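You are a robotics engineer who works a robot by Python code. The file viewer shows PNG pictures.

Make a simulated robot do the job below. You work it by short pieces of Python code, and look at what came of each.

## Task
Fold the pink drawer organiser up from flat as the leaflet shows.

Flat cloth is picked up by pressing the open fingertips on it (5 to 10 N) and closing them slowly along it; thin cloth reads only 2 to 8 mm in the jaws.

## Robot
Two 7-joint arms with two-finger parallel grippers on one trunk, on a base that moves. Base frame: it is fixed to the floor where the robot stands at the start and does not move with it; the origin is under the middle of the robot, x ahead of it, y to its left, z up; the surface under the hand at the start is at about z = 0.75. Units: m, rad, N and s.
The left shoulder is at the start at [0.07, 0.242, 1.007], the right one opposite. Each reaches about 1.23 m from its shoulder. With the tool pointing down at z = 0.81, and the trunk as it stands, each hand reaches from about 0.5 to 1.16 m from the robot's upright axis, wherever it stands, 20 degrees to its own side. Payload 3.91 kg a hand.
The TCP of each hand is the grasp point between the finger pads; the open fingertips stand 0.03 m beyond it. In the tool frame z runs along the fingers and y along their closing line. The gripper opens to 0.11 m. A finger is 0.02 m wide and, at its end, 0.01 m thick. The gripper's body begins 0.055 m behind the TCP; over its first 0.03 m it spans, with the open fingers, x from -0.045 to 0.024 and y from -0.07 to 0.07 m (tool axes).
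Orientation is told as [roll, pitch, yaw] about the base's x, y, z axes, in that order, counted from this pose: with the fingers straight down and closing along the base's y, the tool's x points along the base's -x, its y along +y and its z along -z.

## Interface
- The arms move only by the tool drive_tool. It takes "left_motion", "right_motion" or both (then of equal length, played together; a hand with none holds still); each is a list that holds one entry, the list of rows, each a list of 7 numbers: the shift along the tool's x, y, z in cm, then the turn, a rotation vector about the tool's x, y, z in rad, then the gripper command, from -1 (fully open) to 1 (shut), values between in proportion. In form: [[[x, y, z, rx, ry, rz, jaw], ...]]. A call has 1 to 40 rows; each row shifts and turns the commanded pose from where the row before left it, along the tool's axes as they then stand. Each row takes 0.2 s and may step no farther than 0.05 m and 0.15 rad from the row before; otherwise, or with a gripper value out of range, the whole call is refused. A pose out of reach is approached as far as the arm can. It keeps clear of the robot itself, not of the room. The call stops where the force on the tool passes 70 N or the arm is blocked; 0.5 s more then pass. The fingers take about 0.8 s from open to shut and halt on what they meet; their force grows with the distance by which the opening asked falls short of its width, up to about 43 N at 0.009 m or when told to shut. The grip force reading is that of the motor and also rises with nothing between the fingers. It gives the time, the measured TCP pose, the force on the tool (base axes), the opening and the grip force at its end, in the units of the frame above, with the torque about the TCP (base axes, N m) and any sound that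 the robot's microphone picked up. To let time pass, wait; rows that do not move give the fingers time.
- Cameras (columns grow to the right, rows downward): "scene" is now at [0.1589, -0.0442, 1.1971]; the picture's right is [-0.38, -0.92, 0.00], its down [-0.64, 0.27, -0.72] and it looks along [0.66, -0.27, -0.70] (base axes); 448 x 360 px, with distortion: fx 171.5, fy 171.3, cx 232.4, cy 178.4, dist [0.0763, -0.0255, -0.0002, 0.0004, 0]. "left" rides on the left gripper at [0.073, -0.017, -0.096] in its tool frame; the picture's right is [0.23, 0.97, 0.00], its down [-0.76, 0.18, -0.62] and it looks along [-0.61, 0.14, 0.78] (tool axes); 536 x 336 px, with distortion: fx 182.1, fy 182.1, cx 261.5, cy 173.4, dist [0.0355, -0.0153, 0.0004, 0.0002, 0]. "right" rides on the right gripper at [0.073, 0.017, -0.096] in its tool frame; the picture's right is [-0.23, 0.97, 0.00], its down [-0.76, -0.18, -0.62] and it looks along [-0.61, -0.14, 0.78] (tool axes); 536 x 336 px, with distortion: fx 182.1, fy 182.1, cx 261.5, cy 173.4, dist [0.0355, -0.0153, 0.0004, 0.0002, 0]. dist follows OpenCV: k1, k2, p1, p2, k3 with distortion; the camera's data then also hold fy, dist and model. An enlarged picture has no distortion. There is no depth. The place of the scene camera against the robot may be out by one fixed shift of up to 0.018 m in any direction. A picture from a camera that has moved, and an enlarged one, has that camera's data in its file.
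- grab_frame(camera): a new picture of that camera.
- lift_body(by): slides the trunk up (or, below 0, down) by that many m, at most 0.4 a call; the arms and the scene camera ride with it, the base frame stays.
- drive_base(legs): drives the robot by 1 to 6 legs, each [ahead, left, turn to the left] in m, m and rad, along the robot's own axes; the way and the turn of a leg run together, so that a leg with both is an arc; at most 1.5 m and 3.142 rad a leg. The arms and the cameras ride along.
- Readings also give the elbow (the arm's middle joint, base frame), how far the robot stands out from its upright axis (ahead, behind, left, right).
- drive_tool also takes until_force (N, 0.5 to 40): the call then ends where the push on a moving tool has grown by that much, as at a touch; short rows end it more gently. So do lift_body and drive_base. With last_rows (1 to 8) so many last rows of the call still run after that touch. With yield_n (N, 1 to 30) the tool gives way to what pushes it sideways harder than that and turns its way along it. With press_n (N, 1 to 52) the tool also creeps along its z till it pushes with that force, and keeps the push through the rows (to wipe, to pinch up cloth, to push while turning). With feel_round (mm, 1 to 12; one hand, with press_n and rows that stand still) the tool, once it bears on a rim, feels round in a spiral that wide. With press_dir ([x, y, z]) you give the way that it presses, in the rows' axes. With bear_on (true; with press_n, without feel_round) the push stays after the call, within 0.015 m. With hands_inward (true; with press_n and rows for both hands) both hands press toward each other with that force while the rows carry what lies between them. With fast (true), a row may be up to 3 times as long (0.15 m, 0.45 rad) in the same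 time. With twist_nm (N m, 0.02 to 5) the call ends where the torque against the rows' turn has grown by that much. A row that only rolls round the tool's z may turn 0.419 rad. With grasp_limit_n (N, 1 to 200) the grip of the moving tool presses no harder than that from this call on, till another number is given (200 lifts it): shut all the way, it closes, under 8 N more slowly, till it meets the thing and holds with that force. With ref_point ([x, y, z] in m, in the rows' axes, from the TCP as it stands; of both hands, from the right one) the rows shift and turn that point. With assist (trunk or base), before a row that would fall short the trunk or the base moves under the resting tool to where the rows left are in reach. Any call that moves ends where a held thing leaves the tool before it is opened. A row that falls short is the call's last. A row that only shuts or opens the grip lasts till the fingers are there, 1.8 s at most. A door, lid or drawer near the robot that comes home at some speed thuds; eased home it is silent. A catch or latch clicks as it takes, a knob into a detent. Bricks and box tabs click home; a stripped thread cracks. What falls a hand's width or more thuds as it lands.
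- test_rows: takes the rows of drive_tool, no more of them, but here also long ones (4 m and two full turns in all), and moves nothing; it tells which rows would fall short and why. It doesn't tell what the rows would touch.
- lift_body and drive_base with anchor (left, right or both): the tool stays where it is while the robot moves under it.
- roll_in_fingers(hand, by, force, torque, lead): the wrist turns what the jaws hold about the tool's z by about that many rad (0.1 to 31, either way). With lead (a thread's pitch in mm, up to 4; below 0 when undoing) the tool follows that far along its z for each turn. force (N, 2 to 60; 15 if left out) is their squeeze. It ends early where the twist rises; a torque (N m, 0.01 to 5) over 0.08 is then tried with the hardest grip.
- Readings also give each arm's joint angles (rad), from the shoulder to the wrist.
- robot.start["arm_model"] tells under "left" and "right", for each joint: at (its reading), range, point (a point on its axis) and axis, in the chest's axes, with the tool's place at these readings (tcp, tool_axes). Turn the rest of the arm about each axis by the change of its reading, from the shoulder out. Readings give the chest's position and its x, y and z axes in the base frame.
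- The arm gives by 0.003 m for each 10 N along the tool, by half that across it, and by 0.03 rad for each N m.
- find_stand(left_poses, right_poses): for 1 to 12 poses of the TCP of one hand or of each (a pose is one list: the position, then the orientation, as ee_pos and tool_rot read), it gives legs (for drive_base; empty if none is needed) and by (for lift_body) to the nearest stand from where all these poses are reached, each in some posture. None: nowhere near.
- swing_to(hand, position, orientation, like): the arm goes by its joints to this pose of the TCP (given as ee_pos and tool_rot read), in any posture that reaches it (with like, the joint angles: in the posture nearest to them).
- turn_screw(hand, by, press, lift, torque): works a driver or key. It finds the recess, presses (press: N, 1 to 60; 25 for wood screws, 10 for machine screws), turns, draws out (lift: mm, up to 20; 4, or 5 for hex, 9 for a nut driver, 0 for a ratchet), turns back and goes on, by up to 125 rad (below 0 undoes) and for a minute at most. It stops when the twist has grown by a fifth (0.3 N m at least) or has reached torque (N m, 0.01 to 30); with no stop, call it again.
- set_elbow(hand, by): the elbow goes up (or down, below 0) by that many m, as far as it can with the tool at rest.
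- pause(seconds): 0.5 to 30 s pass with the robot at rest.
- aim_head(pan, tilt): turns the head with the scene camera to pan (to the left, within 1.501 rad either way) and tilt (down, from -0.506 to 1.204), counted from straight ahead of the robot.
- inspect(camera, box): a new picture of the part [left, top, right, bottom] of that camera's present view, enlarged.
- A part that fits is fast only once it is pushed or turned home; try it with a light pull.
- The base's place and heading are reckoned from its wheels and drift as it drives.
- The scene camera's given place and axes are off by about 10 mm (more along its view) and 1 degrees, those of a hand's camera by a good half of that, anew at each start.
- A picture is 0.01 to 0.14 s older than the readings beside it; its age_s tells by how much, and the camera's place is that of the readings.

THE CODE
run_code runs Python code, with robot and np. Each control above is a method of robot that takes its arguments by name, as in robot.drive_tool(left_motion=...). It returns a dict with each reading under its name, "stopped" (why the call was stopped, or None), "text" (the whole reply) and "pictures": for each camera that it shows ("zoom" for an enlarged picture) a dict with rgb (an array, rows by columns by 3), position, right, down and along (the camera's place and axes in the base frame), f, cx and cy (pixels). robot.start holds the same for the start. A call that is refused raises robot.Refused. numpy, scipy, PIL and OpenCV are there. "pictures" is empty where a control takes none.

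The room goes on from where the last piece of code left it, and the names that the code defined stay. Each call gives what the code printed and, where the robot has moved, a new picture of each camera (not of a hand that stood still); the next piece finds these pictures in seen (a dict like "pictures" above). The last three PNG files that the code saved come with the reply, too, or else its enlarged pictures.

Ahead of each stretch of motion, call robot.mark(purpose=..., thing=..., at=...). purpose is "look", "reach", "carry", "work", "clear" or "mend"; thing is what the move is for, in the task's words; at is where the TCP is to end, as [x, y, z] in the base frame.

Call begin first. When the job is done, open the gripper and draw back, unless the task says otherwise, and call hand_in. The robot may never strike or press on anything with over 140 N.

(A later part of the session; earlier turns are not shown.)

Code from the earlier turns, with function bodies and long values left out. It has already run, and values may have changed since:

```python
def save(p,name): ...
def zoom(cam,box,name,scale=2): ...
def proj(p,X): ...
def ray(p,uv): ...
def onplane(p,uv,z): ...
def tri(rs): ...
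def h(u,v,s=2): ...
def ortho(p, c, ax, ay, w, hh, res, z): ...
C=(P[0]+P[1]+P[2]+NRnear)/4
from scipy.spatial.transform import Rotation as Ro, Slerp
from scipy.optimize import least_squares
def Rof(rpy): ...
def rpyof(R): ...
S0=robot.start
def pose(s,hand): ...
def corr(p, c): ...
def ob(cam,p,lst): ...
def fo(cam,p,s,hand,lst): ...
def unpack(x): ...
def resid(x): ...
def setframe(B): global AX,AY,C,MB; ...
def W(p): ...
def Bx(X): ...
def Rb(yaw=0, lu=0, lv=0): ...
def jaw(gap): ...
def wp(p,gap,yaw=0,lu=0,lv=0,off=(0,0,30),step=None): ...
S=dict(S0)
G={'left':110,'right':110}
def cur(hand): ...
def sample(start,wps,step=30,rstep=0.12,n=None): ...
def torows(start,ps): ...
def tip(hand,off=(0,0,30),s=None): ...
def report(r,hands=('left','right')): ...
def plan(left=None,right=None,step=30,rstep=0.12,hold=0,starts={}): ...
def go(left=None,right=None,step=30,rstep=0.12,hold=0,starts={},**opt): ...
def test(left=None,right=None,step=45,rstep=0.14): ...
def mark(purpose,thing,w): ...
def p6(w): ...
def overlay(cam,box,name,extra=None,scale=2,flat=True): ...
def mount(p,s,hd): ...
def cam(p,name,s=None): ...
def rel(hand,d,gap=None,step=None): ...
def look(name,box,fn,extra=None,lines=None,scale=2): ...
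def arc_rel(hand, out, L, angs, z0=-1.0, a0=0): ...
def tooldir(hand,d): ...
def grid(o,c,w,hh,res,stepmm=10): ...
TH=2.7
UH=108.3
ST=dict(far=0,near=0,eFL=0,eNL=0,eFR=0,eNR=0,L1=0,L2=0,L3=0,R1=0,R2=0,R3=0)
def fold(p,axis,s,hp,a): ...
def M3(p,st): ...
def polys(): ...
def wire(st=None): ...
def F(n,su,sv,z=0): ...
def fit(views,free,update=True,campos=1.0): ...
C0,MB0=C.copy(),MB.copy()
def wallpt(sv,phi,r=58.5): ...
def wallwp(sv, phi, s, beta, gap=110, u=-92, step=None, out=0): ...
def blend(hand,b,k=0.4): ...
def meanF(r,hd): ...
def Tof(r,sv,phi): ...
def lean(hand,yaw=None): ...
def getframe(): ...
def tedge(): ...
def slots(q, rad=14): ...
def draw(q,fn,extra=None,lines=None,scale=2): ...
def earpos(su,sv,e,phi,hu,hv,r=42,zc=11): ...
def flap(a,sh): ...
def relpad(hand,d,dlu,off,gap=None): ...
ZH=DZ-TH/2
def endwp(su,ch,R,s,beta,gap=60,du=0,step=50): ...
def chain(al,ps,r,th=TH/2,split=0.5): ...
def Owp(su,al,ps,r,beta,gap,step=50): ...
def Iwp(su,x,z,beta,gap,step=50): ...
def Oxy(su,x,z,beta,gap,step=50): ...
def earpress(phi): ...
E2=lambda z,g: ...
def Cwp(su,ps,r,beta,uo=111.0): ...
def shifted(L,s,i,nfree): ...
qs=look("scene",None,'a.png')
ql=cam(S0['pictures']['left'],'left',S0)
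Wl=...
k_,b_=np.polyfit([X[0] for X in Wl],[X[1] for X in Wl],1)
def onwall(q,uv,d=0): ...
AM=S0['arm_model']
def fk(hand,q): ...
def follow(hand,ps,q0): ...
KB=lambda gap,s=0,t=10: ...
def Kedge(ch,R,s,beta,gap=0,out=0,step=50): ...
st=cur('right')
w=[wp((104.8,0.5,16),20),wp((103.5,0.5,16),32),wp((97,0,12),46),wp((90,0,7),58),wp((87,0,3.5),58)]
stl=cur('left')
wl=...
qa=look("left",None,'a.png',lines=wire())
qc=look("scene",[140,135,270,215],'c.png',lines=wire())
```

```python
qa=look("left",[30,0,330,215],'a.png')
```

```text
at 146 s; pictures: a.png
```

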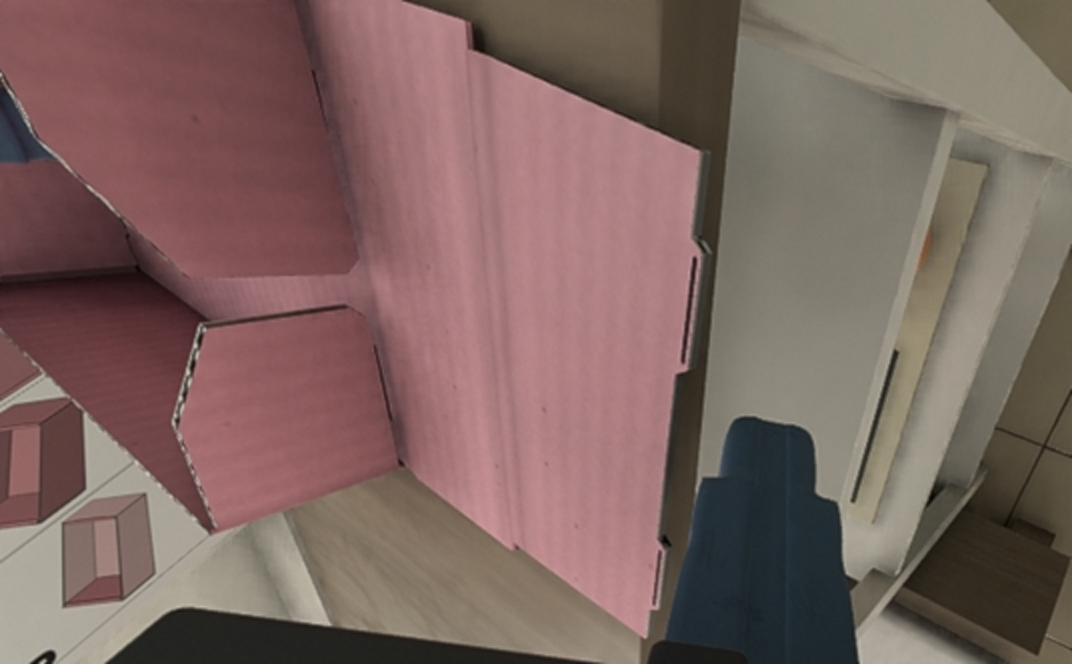

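```python
ST.update(far=85,near=85)
s=fit([(qa,[(F('I',-1,-1),(700,151)),(F('I',-1,1),(645,638)),(F('E',-1,-1),(466,22)),(F('E',-1,1),(515,550)),((-229.7,-22.5,0),(676,374)),((-229.7,22.5,0),(658,540)),((-229.7,-48,0),(693,240)),((-108.3,66.2,0),(402,464))])],[],update=False,campos=3)
d_=np.r_[s.x[:2],0]+s.x[3:6]; Rz=Ro.from_euler('z',s.x[2],degrees=True).as_matrix()
print('edge seen at',Rz@np.array([-229.7,0,0])+d_,'hinge',Rz@np.array([-108.3,0,0])+d_)
print('table edge',Bx(onplane(qa,h(659,60),C[2]+(d_[2]-2.7)/1000)))
t_,R_=pose(S,'left')
for uv in [(722,455),(718,476),(701,480),(680,570),(738,418),(729,427)]:
    o,dr=ray(qa,h(*uv)); o2=R_.T@(o-t_); d2=R_.T@dr; print(uv,[((o2+d2*(x-o2[0])/d2[0])*1000).round(1) for x in (0.009,)])
```

```text
shift [ 1.1  -0.97 -0.03] {} cam [0.  0.  3.1] rms 1.58 3.6
edge seen at [-228.6024   -0.8644    3.0872] hinge [-107.2025   -0.9202    3.0872]
table edge [-214.9909  -71.9769    0.3872]
(722, 455) [array([  9. , -10.6,  11.7])]
(718, 476) [array([  9. , -10.6,   3.6])]
(701, 480) [array([  9. , -13.6,   1. ])]
(680, 570) [array([  9. , -13.7, -25. ])]
(738, 418) [array([ 9. , -8.5, 29.7])]
(729, 427) [array([  9. , -10.2,  24.4])]
at 146 s; pictures: none, as the robot has not moved
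```

```python
def Kwp(al,ps,r,beta,gap,step=50):
    p=chain(al,ps,r); return wp((-(UH+p[0]),0,ZH+p[1]),gap,lu=-beta,off=(0,-(gap/2+9),29.5),step=step)
stl=cur('left'); stl['t']=stl['t']+MB@np.array([-0.0008,0.0005,-0.001])
wl=[Kedge(-0.64,121.4,12,33,out=5)]+[Kedge(*x) for x in [(0,121.2,12,34),(3,120.6,12,35),(8,120.3,12,36),(15,120,12,37),(24,120,12.5,37),(34,120,13,36),(45,120,13.5,35)]]
wl+=[Kwp(*x) for x in [(50,12,44,33,10),(60,12,44,31,22),(70,13,44,29,34),(79,14,44,27,45),(85,16,44,26,54),(89,20,45,25,54),(90,26,46,24,54)]]
mark("work","pink drawer organiser: fold the left end wall up",wl[-1])
r=go(left=wl,hold=2,starts={'left':stl}); print(meanF(r,'left'),meanF(r,'right'),Bx(wl[-1]['t']),tip('left',(0,0,0)))
ST.update(L1=90,L2=13,L3=13,eFL=90,eNL=90)
qa=look("left",[60,0,360,215],'a.png',lines=wire())
qb=look("right",[380,0,536,250],'b.png')
qc=look("scene",[160,125,240,210],'c.png')
```

```text
t 149.9 stopped: None
  left tip [-119.3   -1.5   93.1] rot [-23.8  -0.3  -0.1] F [-2.6 -0.4  1.3] gap 0.0535 0.1
  right tip [86.2 -3.3  0.7] rot [ 0.7 -0.1  0.2] F [ 2.3  0.2 17.6] gap 0.0581 0.1
   > left_mean force: [1.47, 2.17, 0.28]
   > right_mean force: [-1.95, -3.12, 18.14]
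   > left joints allow a turn about the tool's z of: [1.047, -5.934]
[-2.4598  0.905   0.28  ] [ 3.4974 -1.1424 18.14  ] [-132.795    -0.      119.1294] [-131.4691   -1.6866  120.5522]
at 150 s; pictures: scene, left, a.png, b.png, c.png
```

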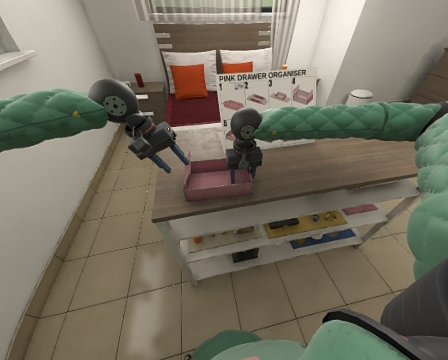

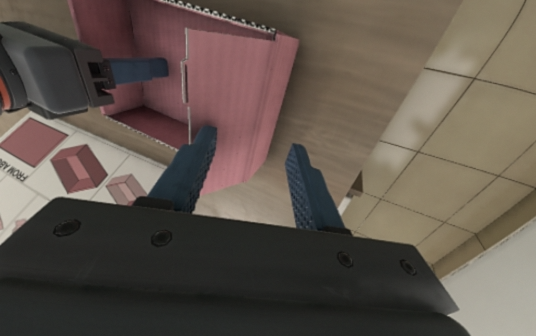

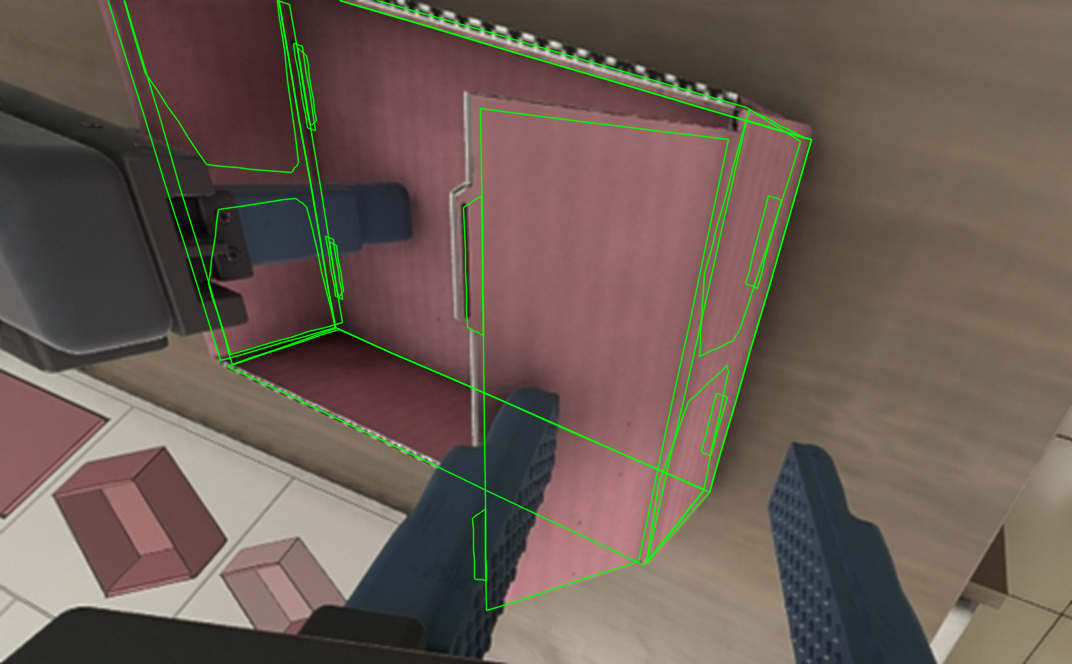

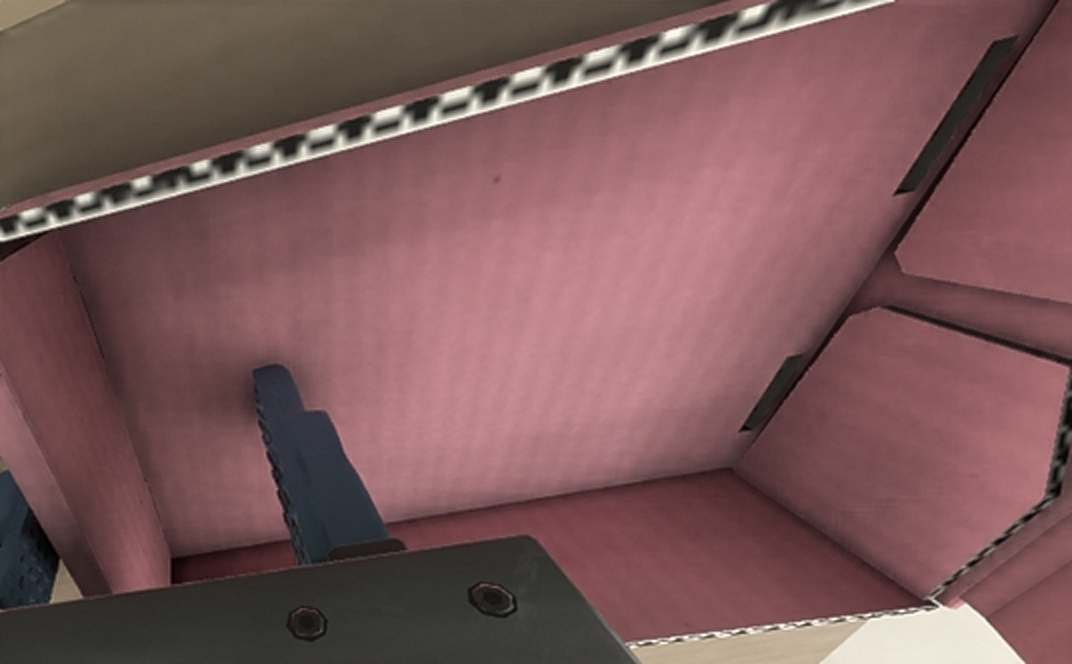

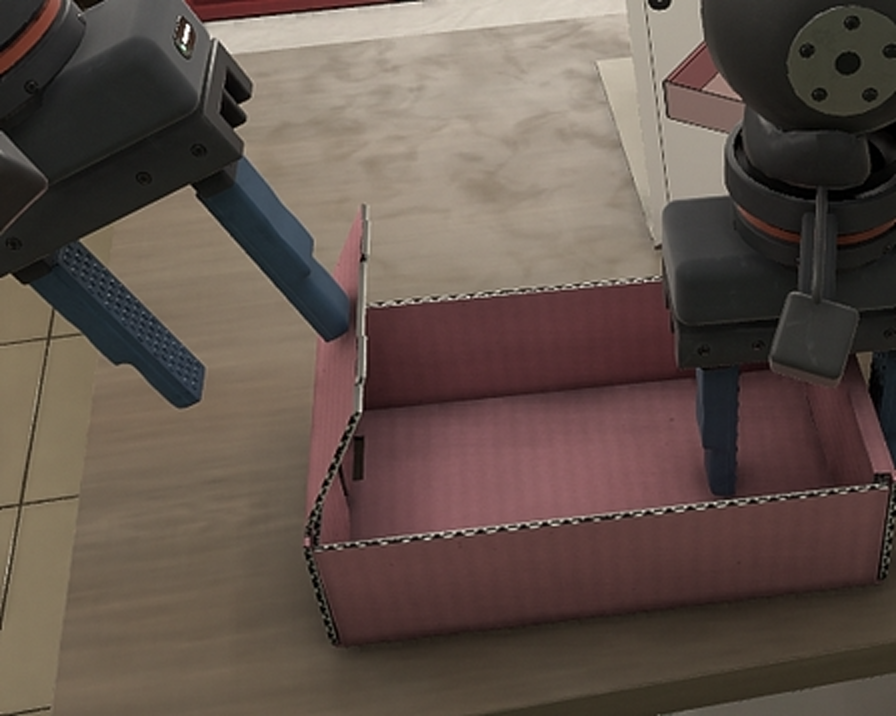

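```python
stl=blend('left',wl[-1],0.3)
wl=[Kwp(*x) for x in [(90,37,46.5,22,54),(90,49,47,19,54),(90,61,48,16,54),(90,73,49.5,12,54)]]
wl+=[Cwp(-1,*x) for x in [(84,43,10,113.5),(94,44,11,112),(104,44,11,111.2),(114,44,10,110.8),(123,44,9,110.6),(132,44,7,110.6),(140,44,5,110.6),(147,44,3,110.6),(153,44,1,110.6),(158,44,-1,111.0)]]
kw,_=plan(left=wl,starts={'left':stl}); t_=robot.test_rows(**kw)['text']; print(t_)
if 'every row' in t_:
    mark("work","pink drawer organiser: fold the left inner wall down",wl[-1])
    r=go(left=wl,hold=2,starts={'left':stl}); print(meanF(r,'left'),meanF(r,'right'),Bx(wl[-1]['t']),tip('left',(0,0,0)),G)
ST.update(L1=90,L2=79,L3=79)
qa=look("left",[140,0,380,170],'a.png'); draw(qa,'b.png',lines=wire())
qb=look("right",[380,0,536,250],'c.png',lines=wire())
```

```text
every row is in reach
t 153.2 stopped: None
  left tip [-95.7  -0.6  20.3] rot [ 0.9 -0.2 -0.2] F [0.9 1.9 1.9] gap 0.0269 1.1
  right tip [86.4 -3.2  0.7] rot [ 0.7 -0.1  0.2] F [ 3.  -1.4 17.3] gap 0.0581 0.0
   > left_mean force: [1.24, -1.12, 2.29]
   > right_mean force: [-2.75, -2.07, 17.42]
   > left joints allow a turn about the tool's z of: [1.222, -4.712]
[0.7889 1.473  2.29  ] [ 2.6706 -2.1714 17.42  ] [-97.118    0.      49.8094] [-95.2322  -0.7438  50.2522] {'left': np.float64(26.720872006262354), 'right': 58}
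at 153 s; pictures: scene, left, a.png, b.png, c.png
```

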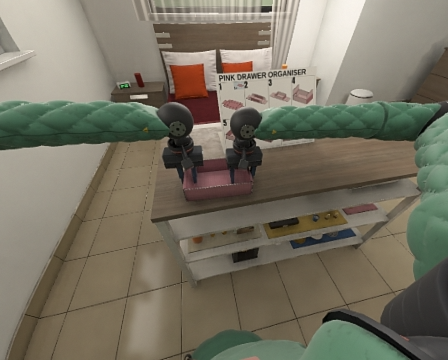

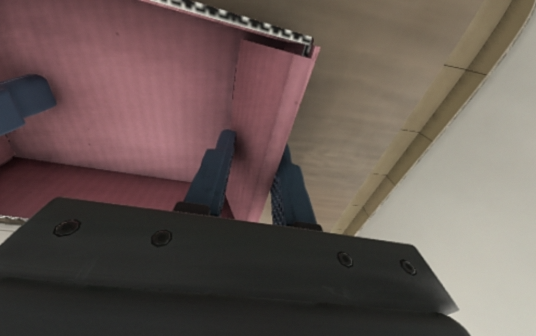

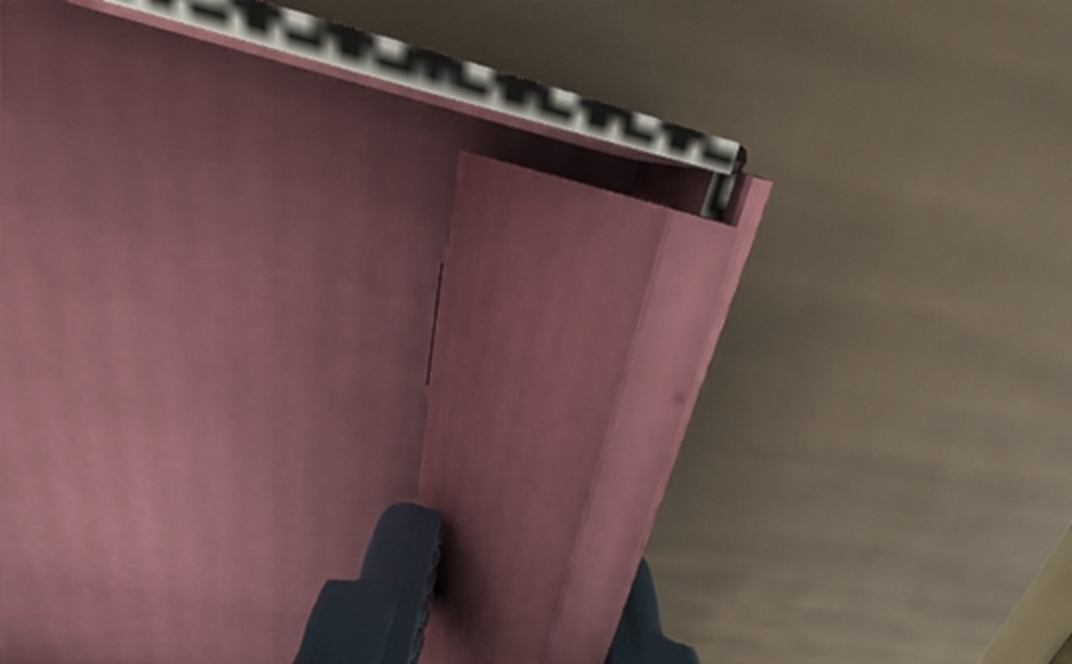

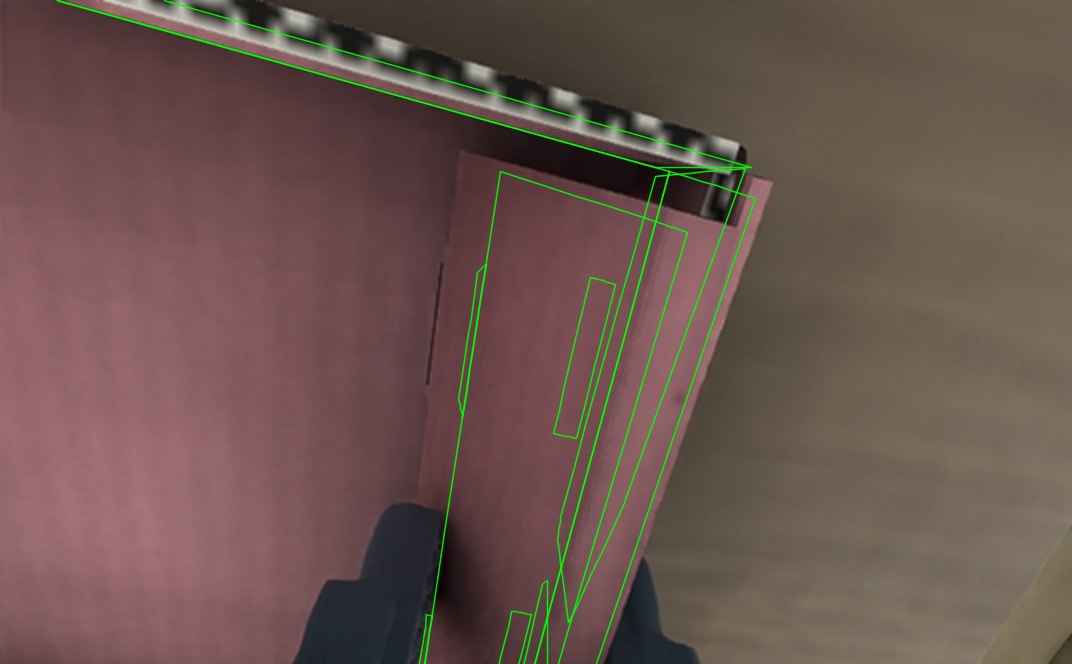

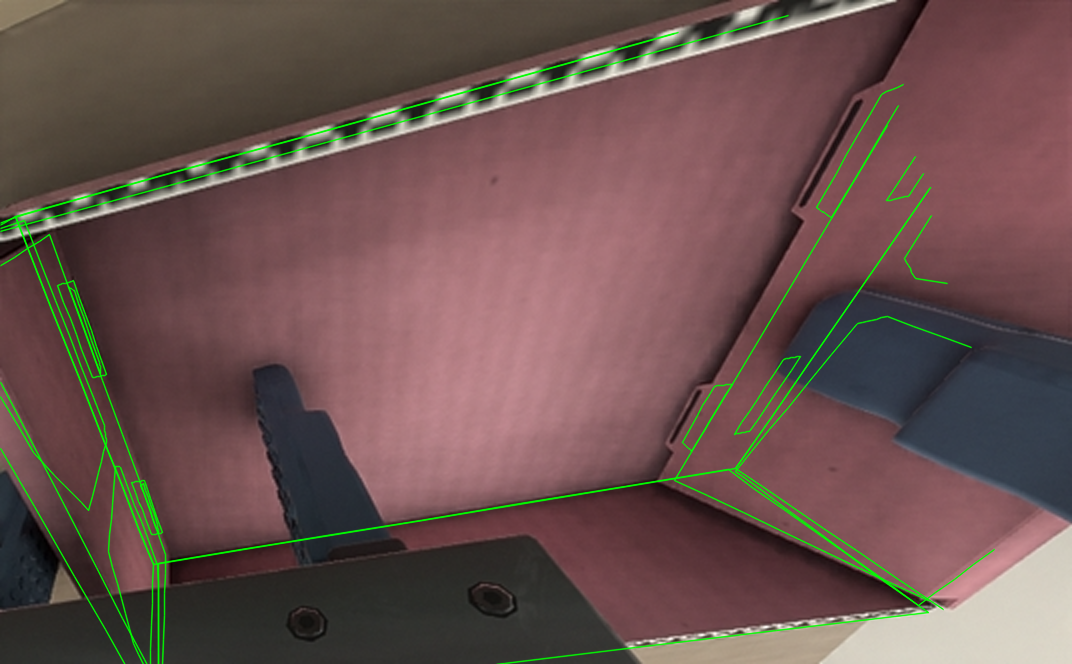

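```python
stl=wl[-1]; zO=Bx(stl['t']+stl['R']@np.array([0,stl['g']/2,30])/1000)[2]; print(zO)
wl=[Oxy(-1,110.3,zO+0.3,0.5,22.8),Oxy(-1,110.0,zO+0.5,2.5,19.2),Oxy(-1,109.8,zO+0.6,4,15.6),Oxy(-1,109.4,zO+0.6,3.5,12),wp((-105.0,0,zO+0.8),8.5,lu=-1.5),wp((-105.4,0,zO+0.8),4.5,lu=0)]
mark("work","pink drawer organiser: left inner wall's tabs into their slots",wl[-1])
r=go(left=wl,hold=3,starts={'left':stl}); print(meanF(r,'left'),meanF(r,'right'),r['left_torque'])
qa=look("left",[215,20,345,120],'a.png')
qb=look("right",[440,60,536,220],'c.png')
```

```text
20.04715038919469
t 155.1 stopped: None
  left tip [-104.9   -0.1   22.1] rot [-0.1 -0.1 -0. ] F [-3.2  0.9  6.6] gap 0.0092 20.1
  right tip [85.9 -3.1  0.7] rot [ 0.8 -0.1  0.2] F [ 2.7 -2.6 17.3] gap 0.0581 0.2
   > left_mean force: [0.55, 0.35, 5.95]
   > right_mean force: [-1.92, -2.09, 18.39]
   > left joints allow a turn about the tool's z of: [1.047, -4.712]
[-0.472   0.4497  5.95  ] [ 2.4904 -1.361  18.39  ] [0.13, 0.09, -0.02]
at 155 s; pictures: scene, left, a.png, c.png
```

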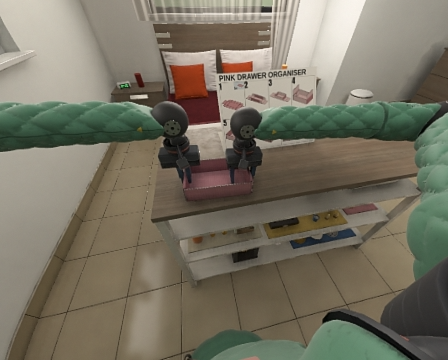

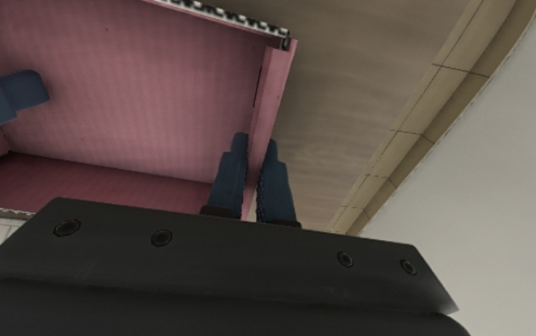

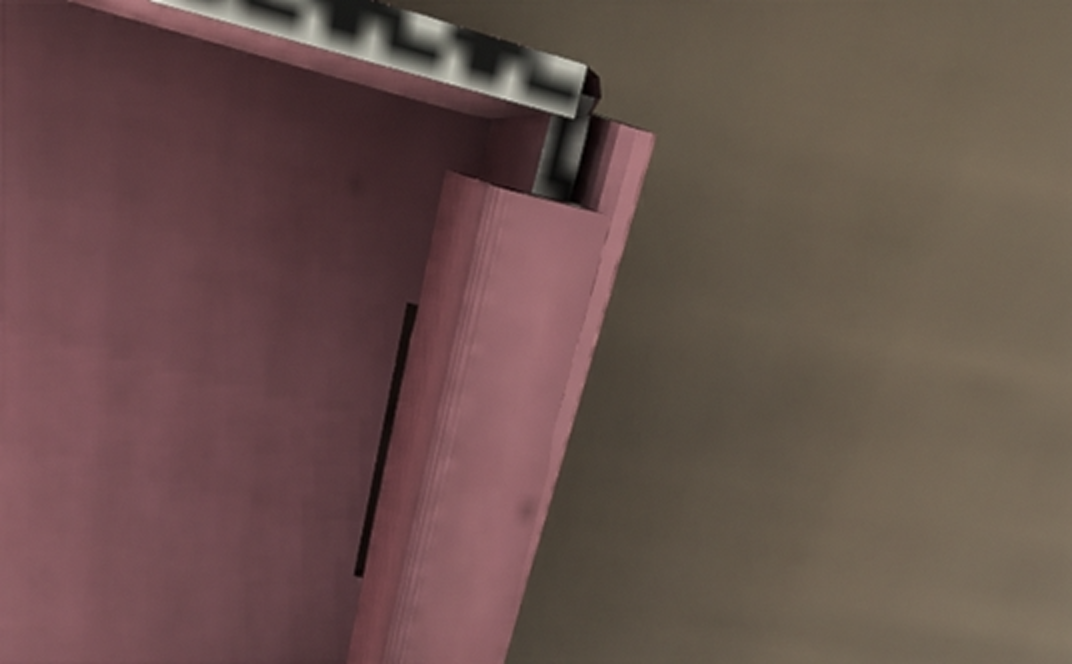

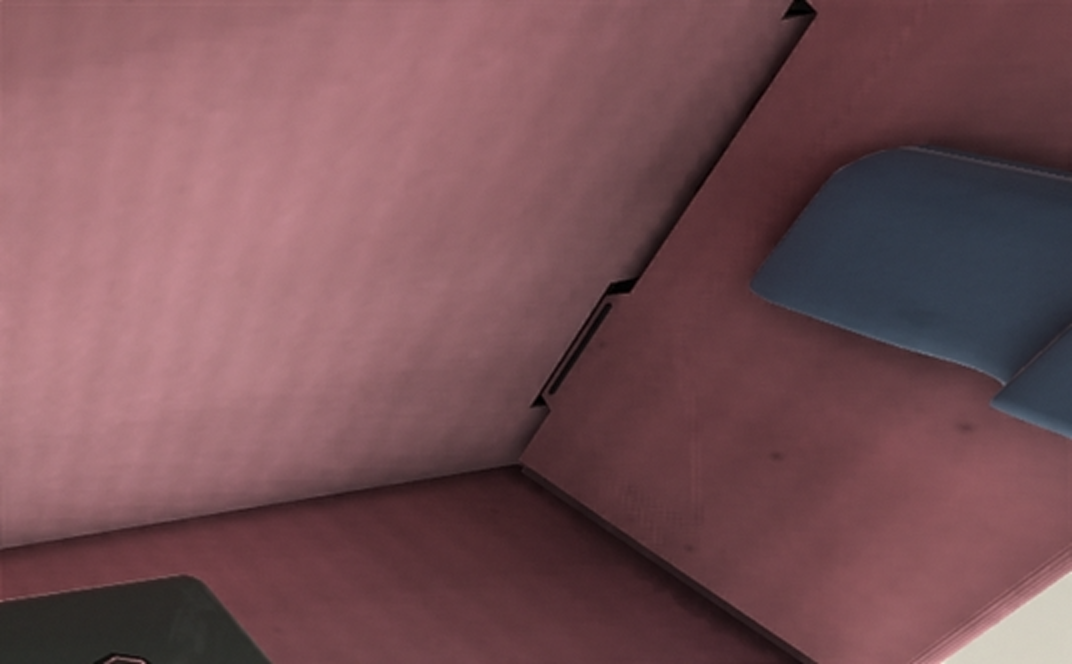

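```python
r=go(left=[rel('left',(0,0,z),gap=0,step=50) for z in (0,-1.5,-3,-4.5,-6,-7.5,-9)],hold=3,grasp_limit_n=9); print(meanF(r,'left'),meanF(r,'right'),r['left_torque'])
qa=look("left",[215,20,345,120],'a.png')
qb=look("right",[440,60,536,220],'c.png')
qc=look("right",[180,70,300,220],'b.png')
```

```text
t 157.3 stopped: None
  left tip [-104.9    1.    21.8] rot [ 0.1 -0.3  0.1] F [-2.  -0.1 25. ] gap 0.009 20.6
  right tip [85.9 -3.1  0.7] rot [ 0.7 -0.2  0.2] F [ 2.7 -0.6 17.5] gap 0.0581 0.0
   > left_mean force: [-0.64, 2.23, 25.11]
   > right_mean force: [-1.51, -2.24, 17.53]
   > left joints allow a turn about the tool's z of: [1.222, -4.712]
   > heard: click, click
[-2.0106 -1.1575 25.11  ] [ 2.5374 -0.9269 17.53  ] [0.12, -0.03, 0.01]
at 157 s; pictures: scene, a.png, c.png, b.png
```

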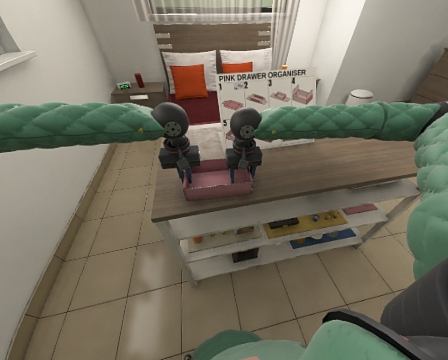

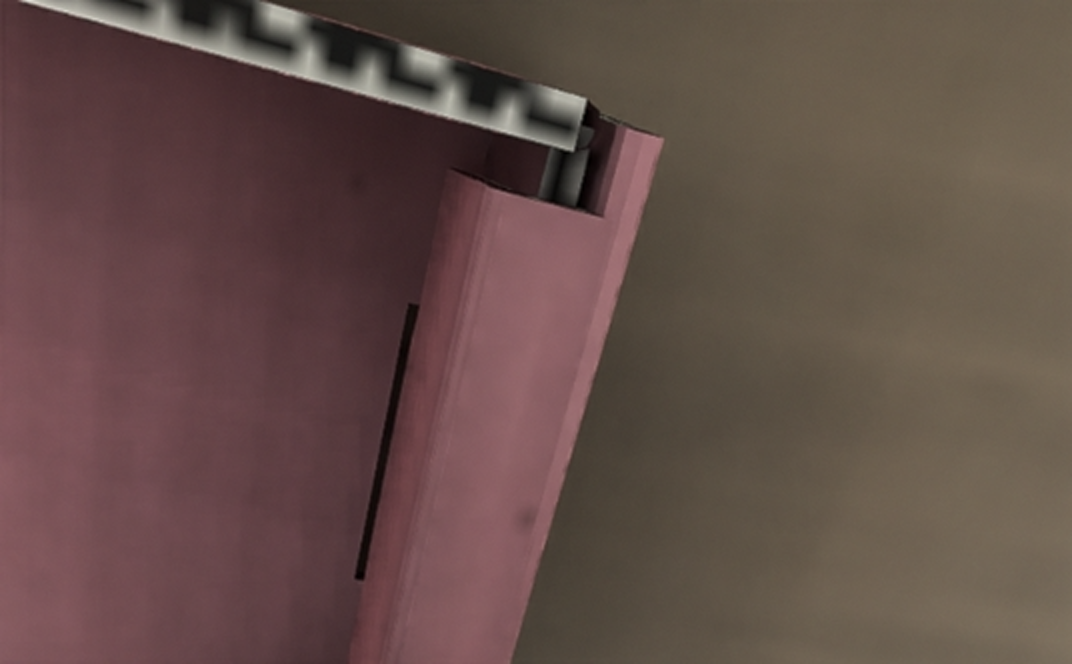

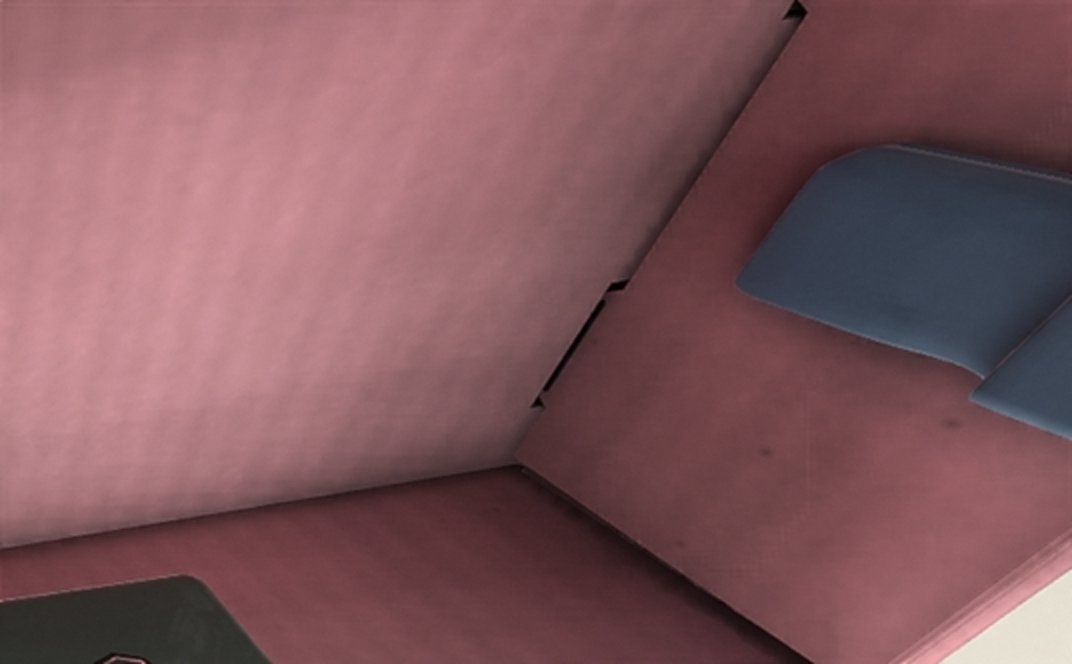

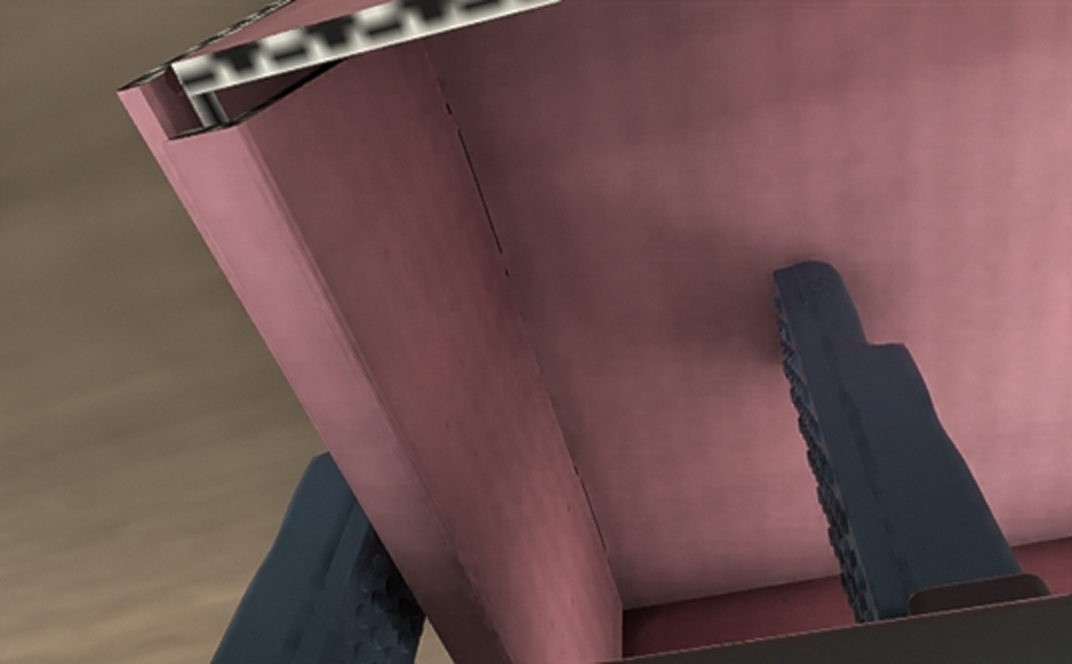

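```python
mark("clear","pink drawer organiser: let go of the left end",wp((-105,0,100),40))
r=go(left=[rel('left',(0,0,3),step=50),rel('left',(0,0,6),gap=16,step=50),rel('left',(0,0,7),gap=28,step=50),rel('left',(0,0,9),gap=36,step=50),rel('left',(0,0,14),gap=36,step=50)],hold=2,grasp_limit_n=200); print(meanF(r,'left'),meanF(r,'right'))
qa=look("left",[215,20,345,120],'a.png')
qb=look("right",[440,60,536,220],'c.png')
qc=look("scene",[170,140,270,210],'b.png')
```

```text
t 158.8 stopped: None
  left tip [-103.4   -0.1   25.3] rot [ 0.2 -0.1  0.1] F [-0.8  0.2  0.3] gap 0.0365 0.0
  right tip [85.9 -3.   0.7] rot [ 0.7 -0.1  0.2] F [ 1.5 -2.8 17.4] gap 0.0581 0.0
   > left_mean force: [0.07, -0.19, 0.49]
   > right_mean force: [-1.96, -1.64, 16.41]
   > left joints allow a turn about the tool's z of: [1.222, -4.712]
[0.1676 0.1136 0.49  ] [ 2.0633 -1.508  16.41  ]
at 159 s; pictures: scene, left, a.png, c.png, b.png
```

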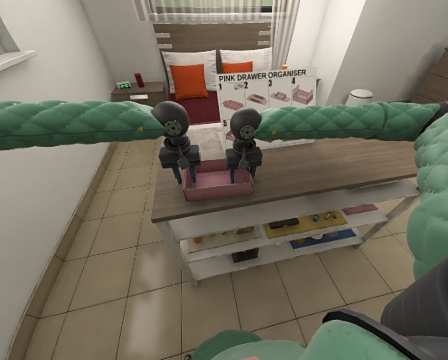

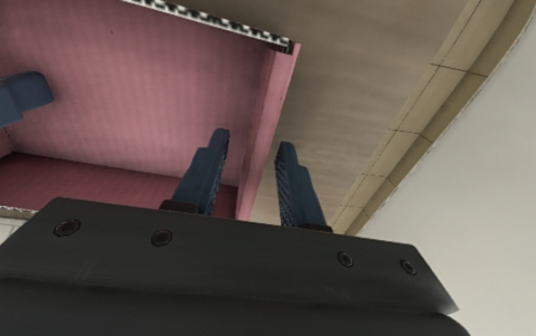

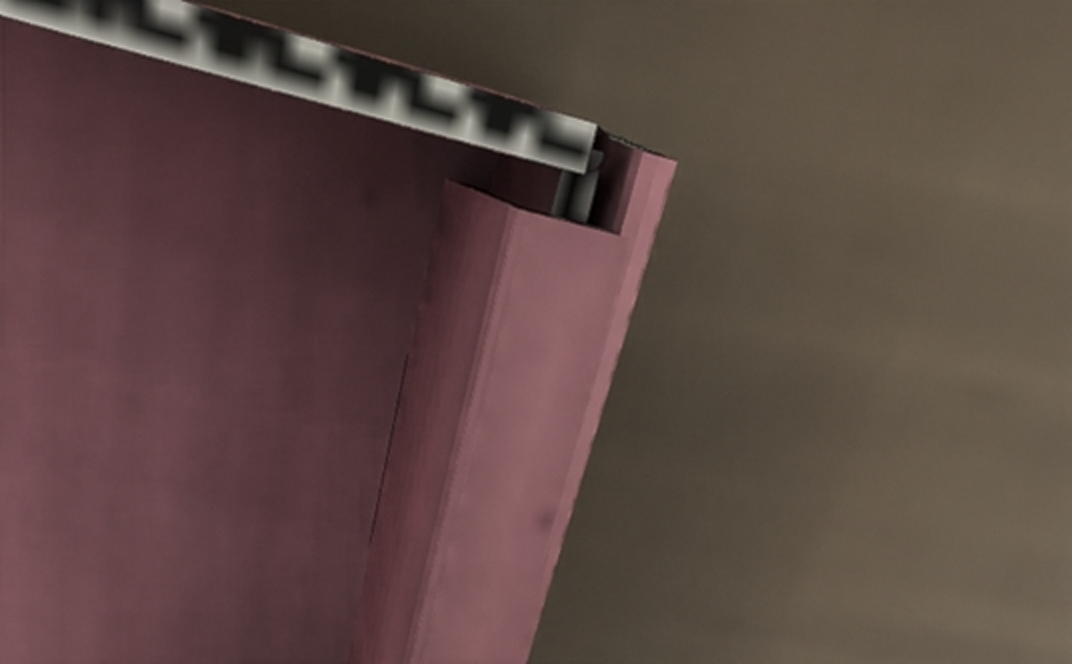

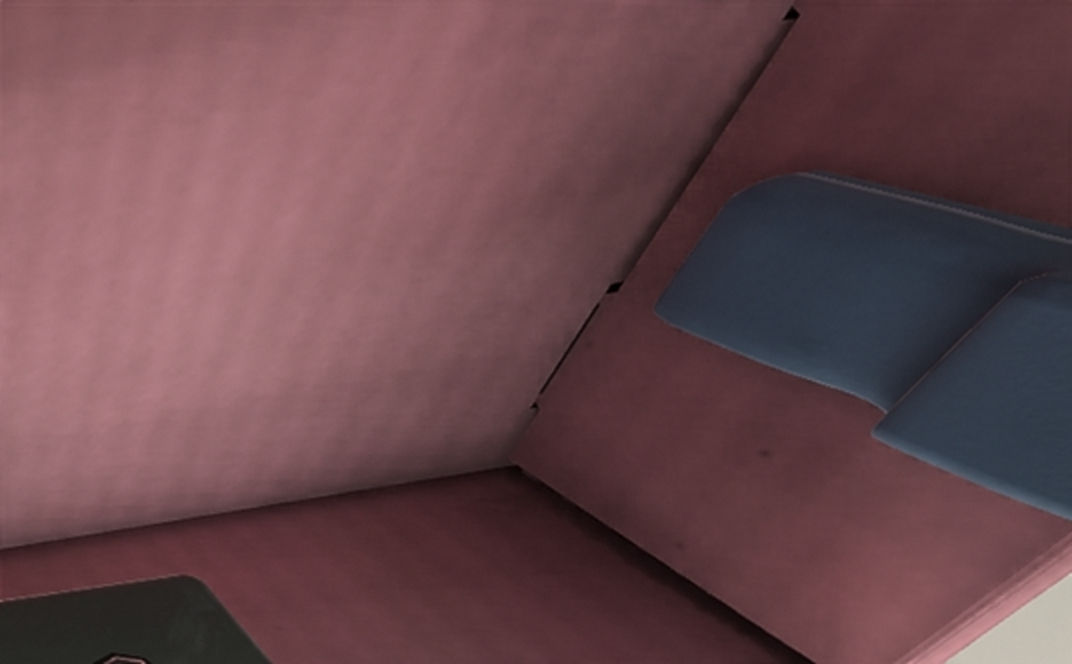

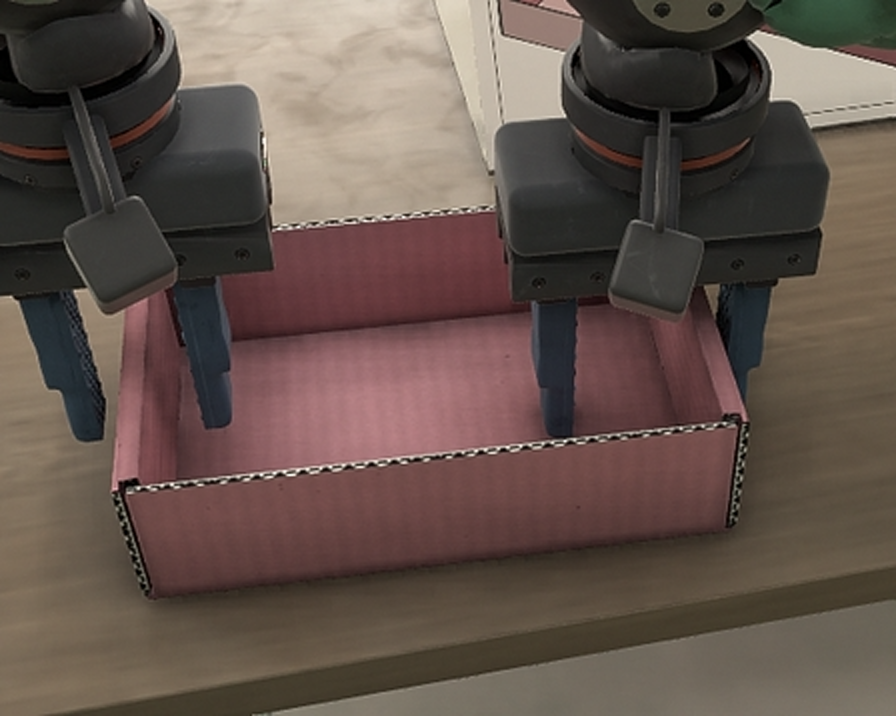

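```python
st=cur('right'); st['t']=st['t']+np.array([0,0,-0.0055])
wr=[wp((86,-3,5),58,step=10),wp((92,-3,28),60,step=24),wp((98,-3,80),76),wp((135,-8,160),110)]
wl=[wp((-104,0,36),38,step=12),wp((-104,0,56),44,step=24),wp((-108,0,95),70),wp((-140,-5,160),110)]
mark("clear","pink drawer organiser",wr[-1])
r=go(left=wl,right=wr,starts={'right':st})
r=robot.pause(seconds=2); report(r)
qa=look("left",[100,20,340,190],'a.png')
qb=look("right",[200,20,440,190],'c.png')
qc=look("scene",[172,142,266,210],'b.png')
```

```text
t 160.7 stopped: None
  left tip [-141.5   -6.2  162.8] rot [-0.3  0.1 -0.4] F [0.5 0.6 0.5] gap 0.1099 0.1
  right tip [131.8  -7.9 160.7] rot [-0.7  0.  -0.1] F [ 0.1 -0.4 -0.1] gap 0.1098 0.1
   > left joints allow a turn about the tool's z of: [1.047, -5.585]
   > right joints allow a turn about the tool's z of: [4.712, -1.222]
t 162.7 stopped: None
  left tip [-141.7   -5.8  162.3] rot [-0.2  0.1 -0.4] F [-0.6  0.   0.3] gap 0.1099 0.1
  right tip [132.6  -7.5 160. ] rot [-0.7  0.1 -0.1] F [ 0.3  0.7 -1.2] gap 0.1098 0.1
   > left_mean force: [0.07, 0.08, 0.04]
   > right_mean force: [0.09, 0.04, 0.24]
at 163 s; pictures: scene, right, left, a.png, c.png, b.png
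```

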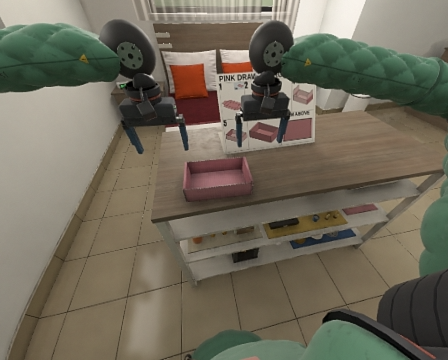

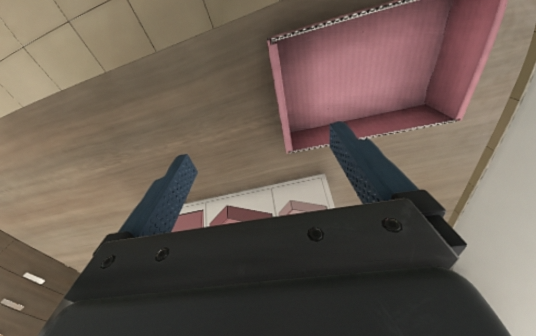

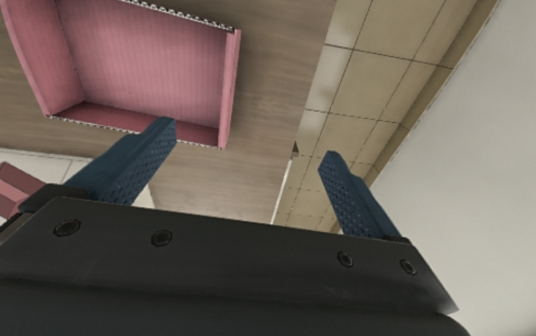

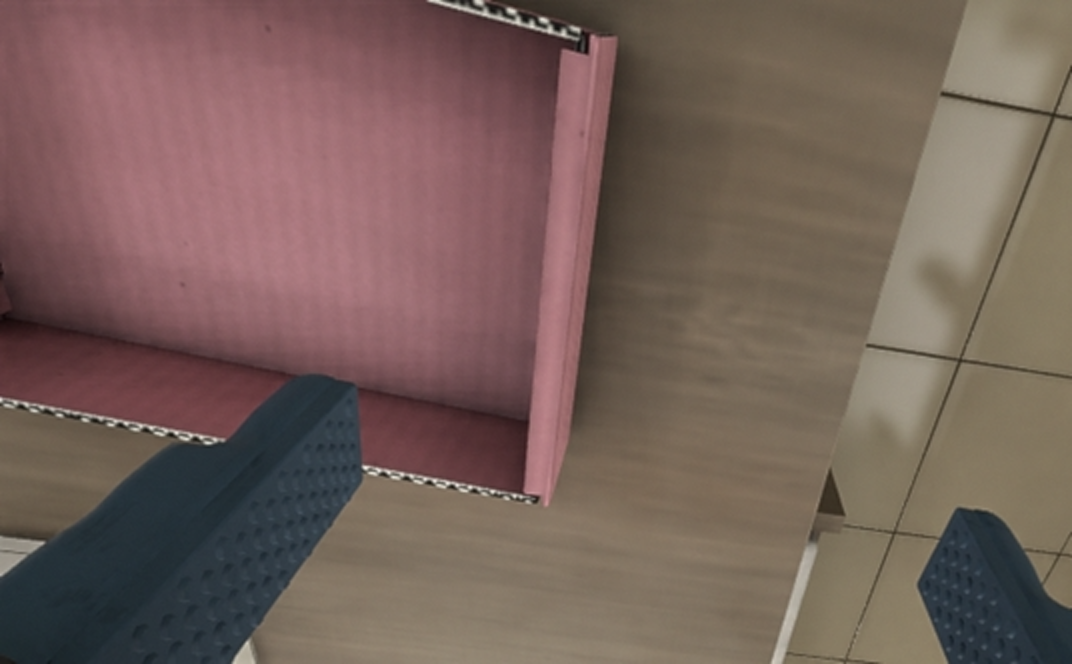

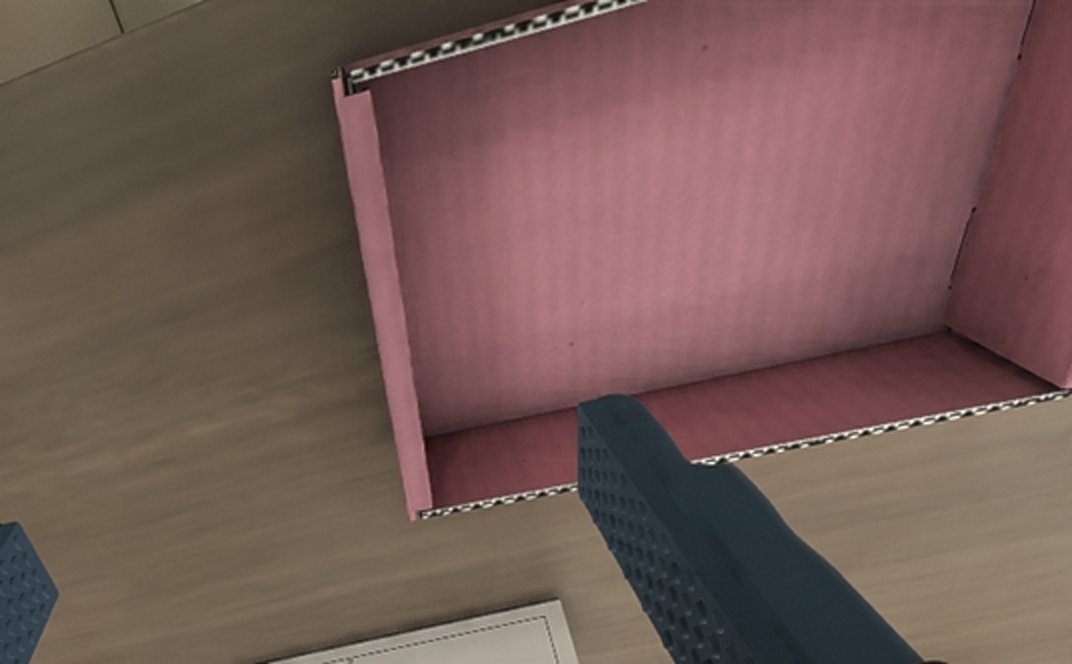

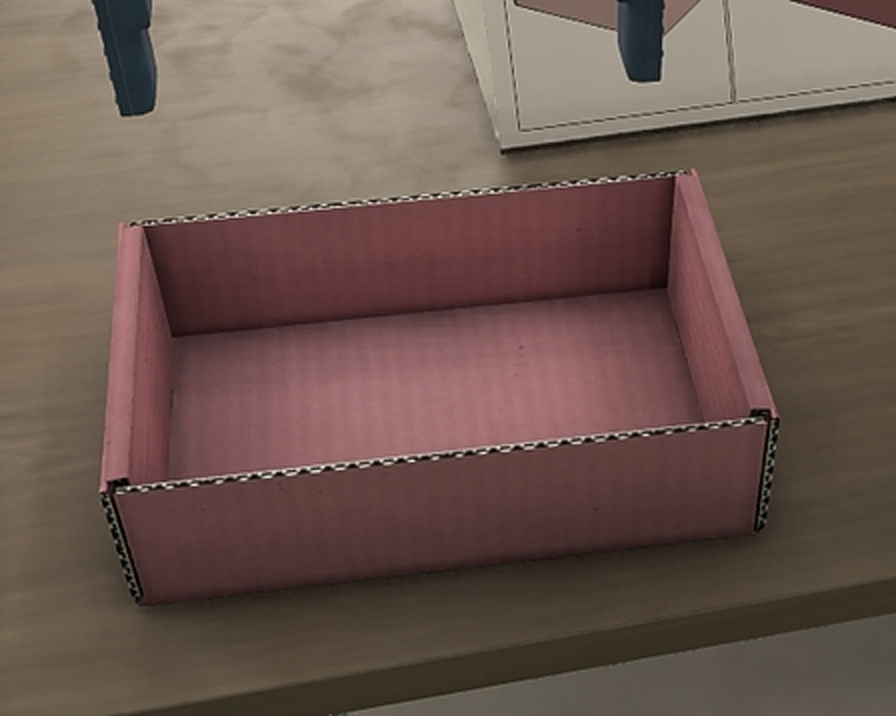

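```python
qa=look("left",[10,0,150,125],'a.png')
qb=look("right",[390,0,520,130],'c.png')
print(onplane(qc,h(503,151),0.7548), np.linalg.norm(C-C0), np.degrees(getframe()[3]+0.3618)); tedge()
```

```text
[ 0.7272 -0.2514  0.7548] 0.04220451260622672 6.8132790013032745
front edge v at u=-92,-60,0,106: [np.float64(-109.7), np.float64(-107.5), np.float64(-103.4), np.float64(-96.1)]  left edge u at v=-50,0,50: [np.float64(-215.3), np.float64(-218.8), np.float64(-222.4)]
at 163 s; pictures: a.png, c.png
```

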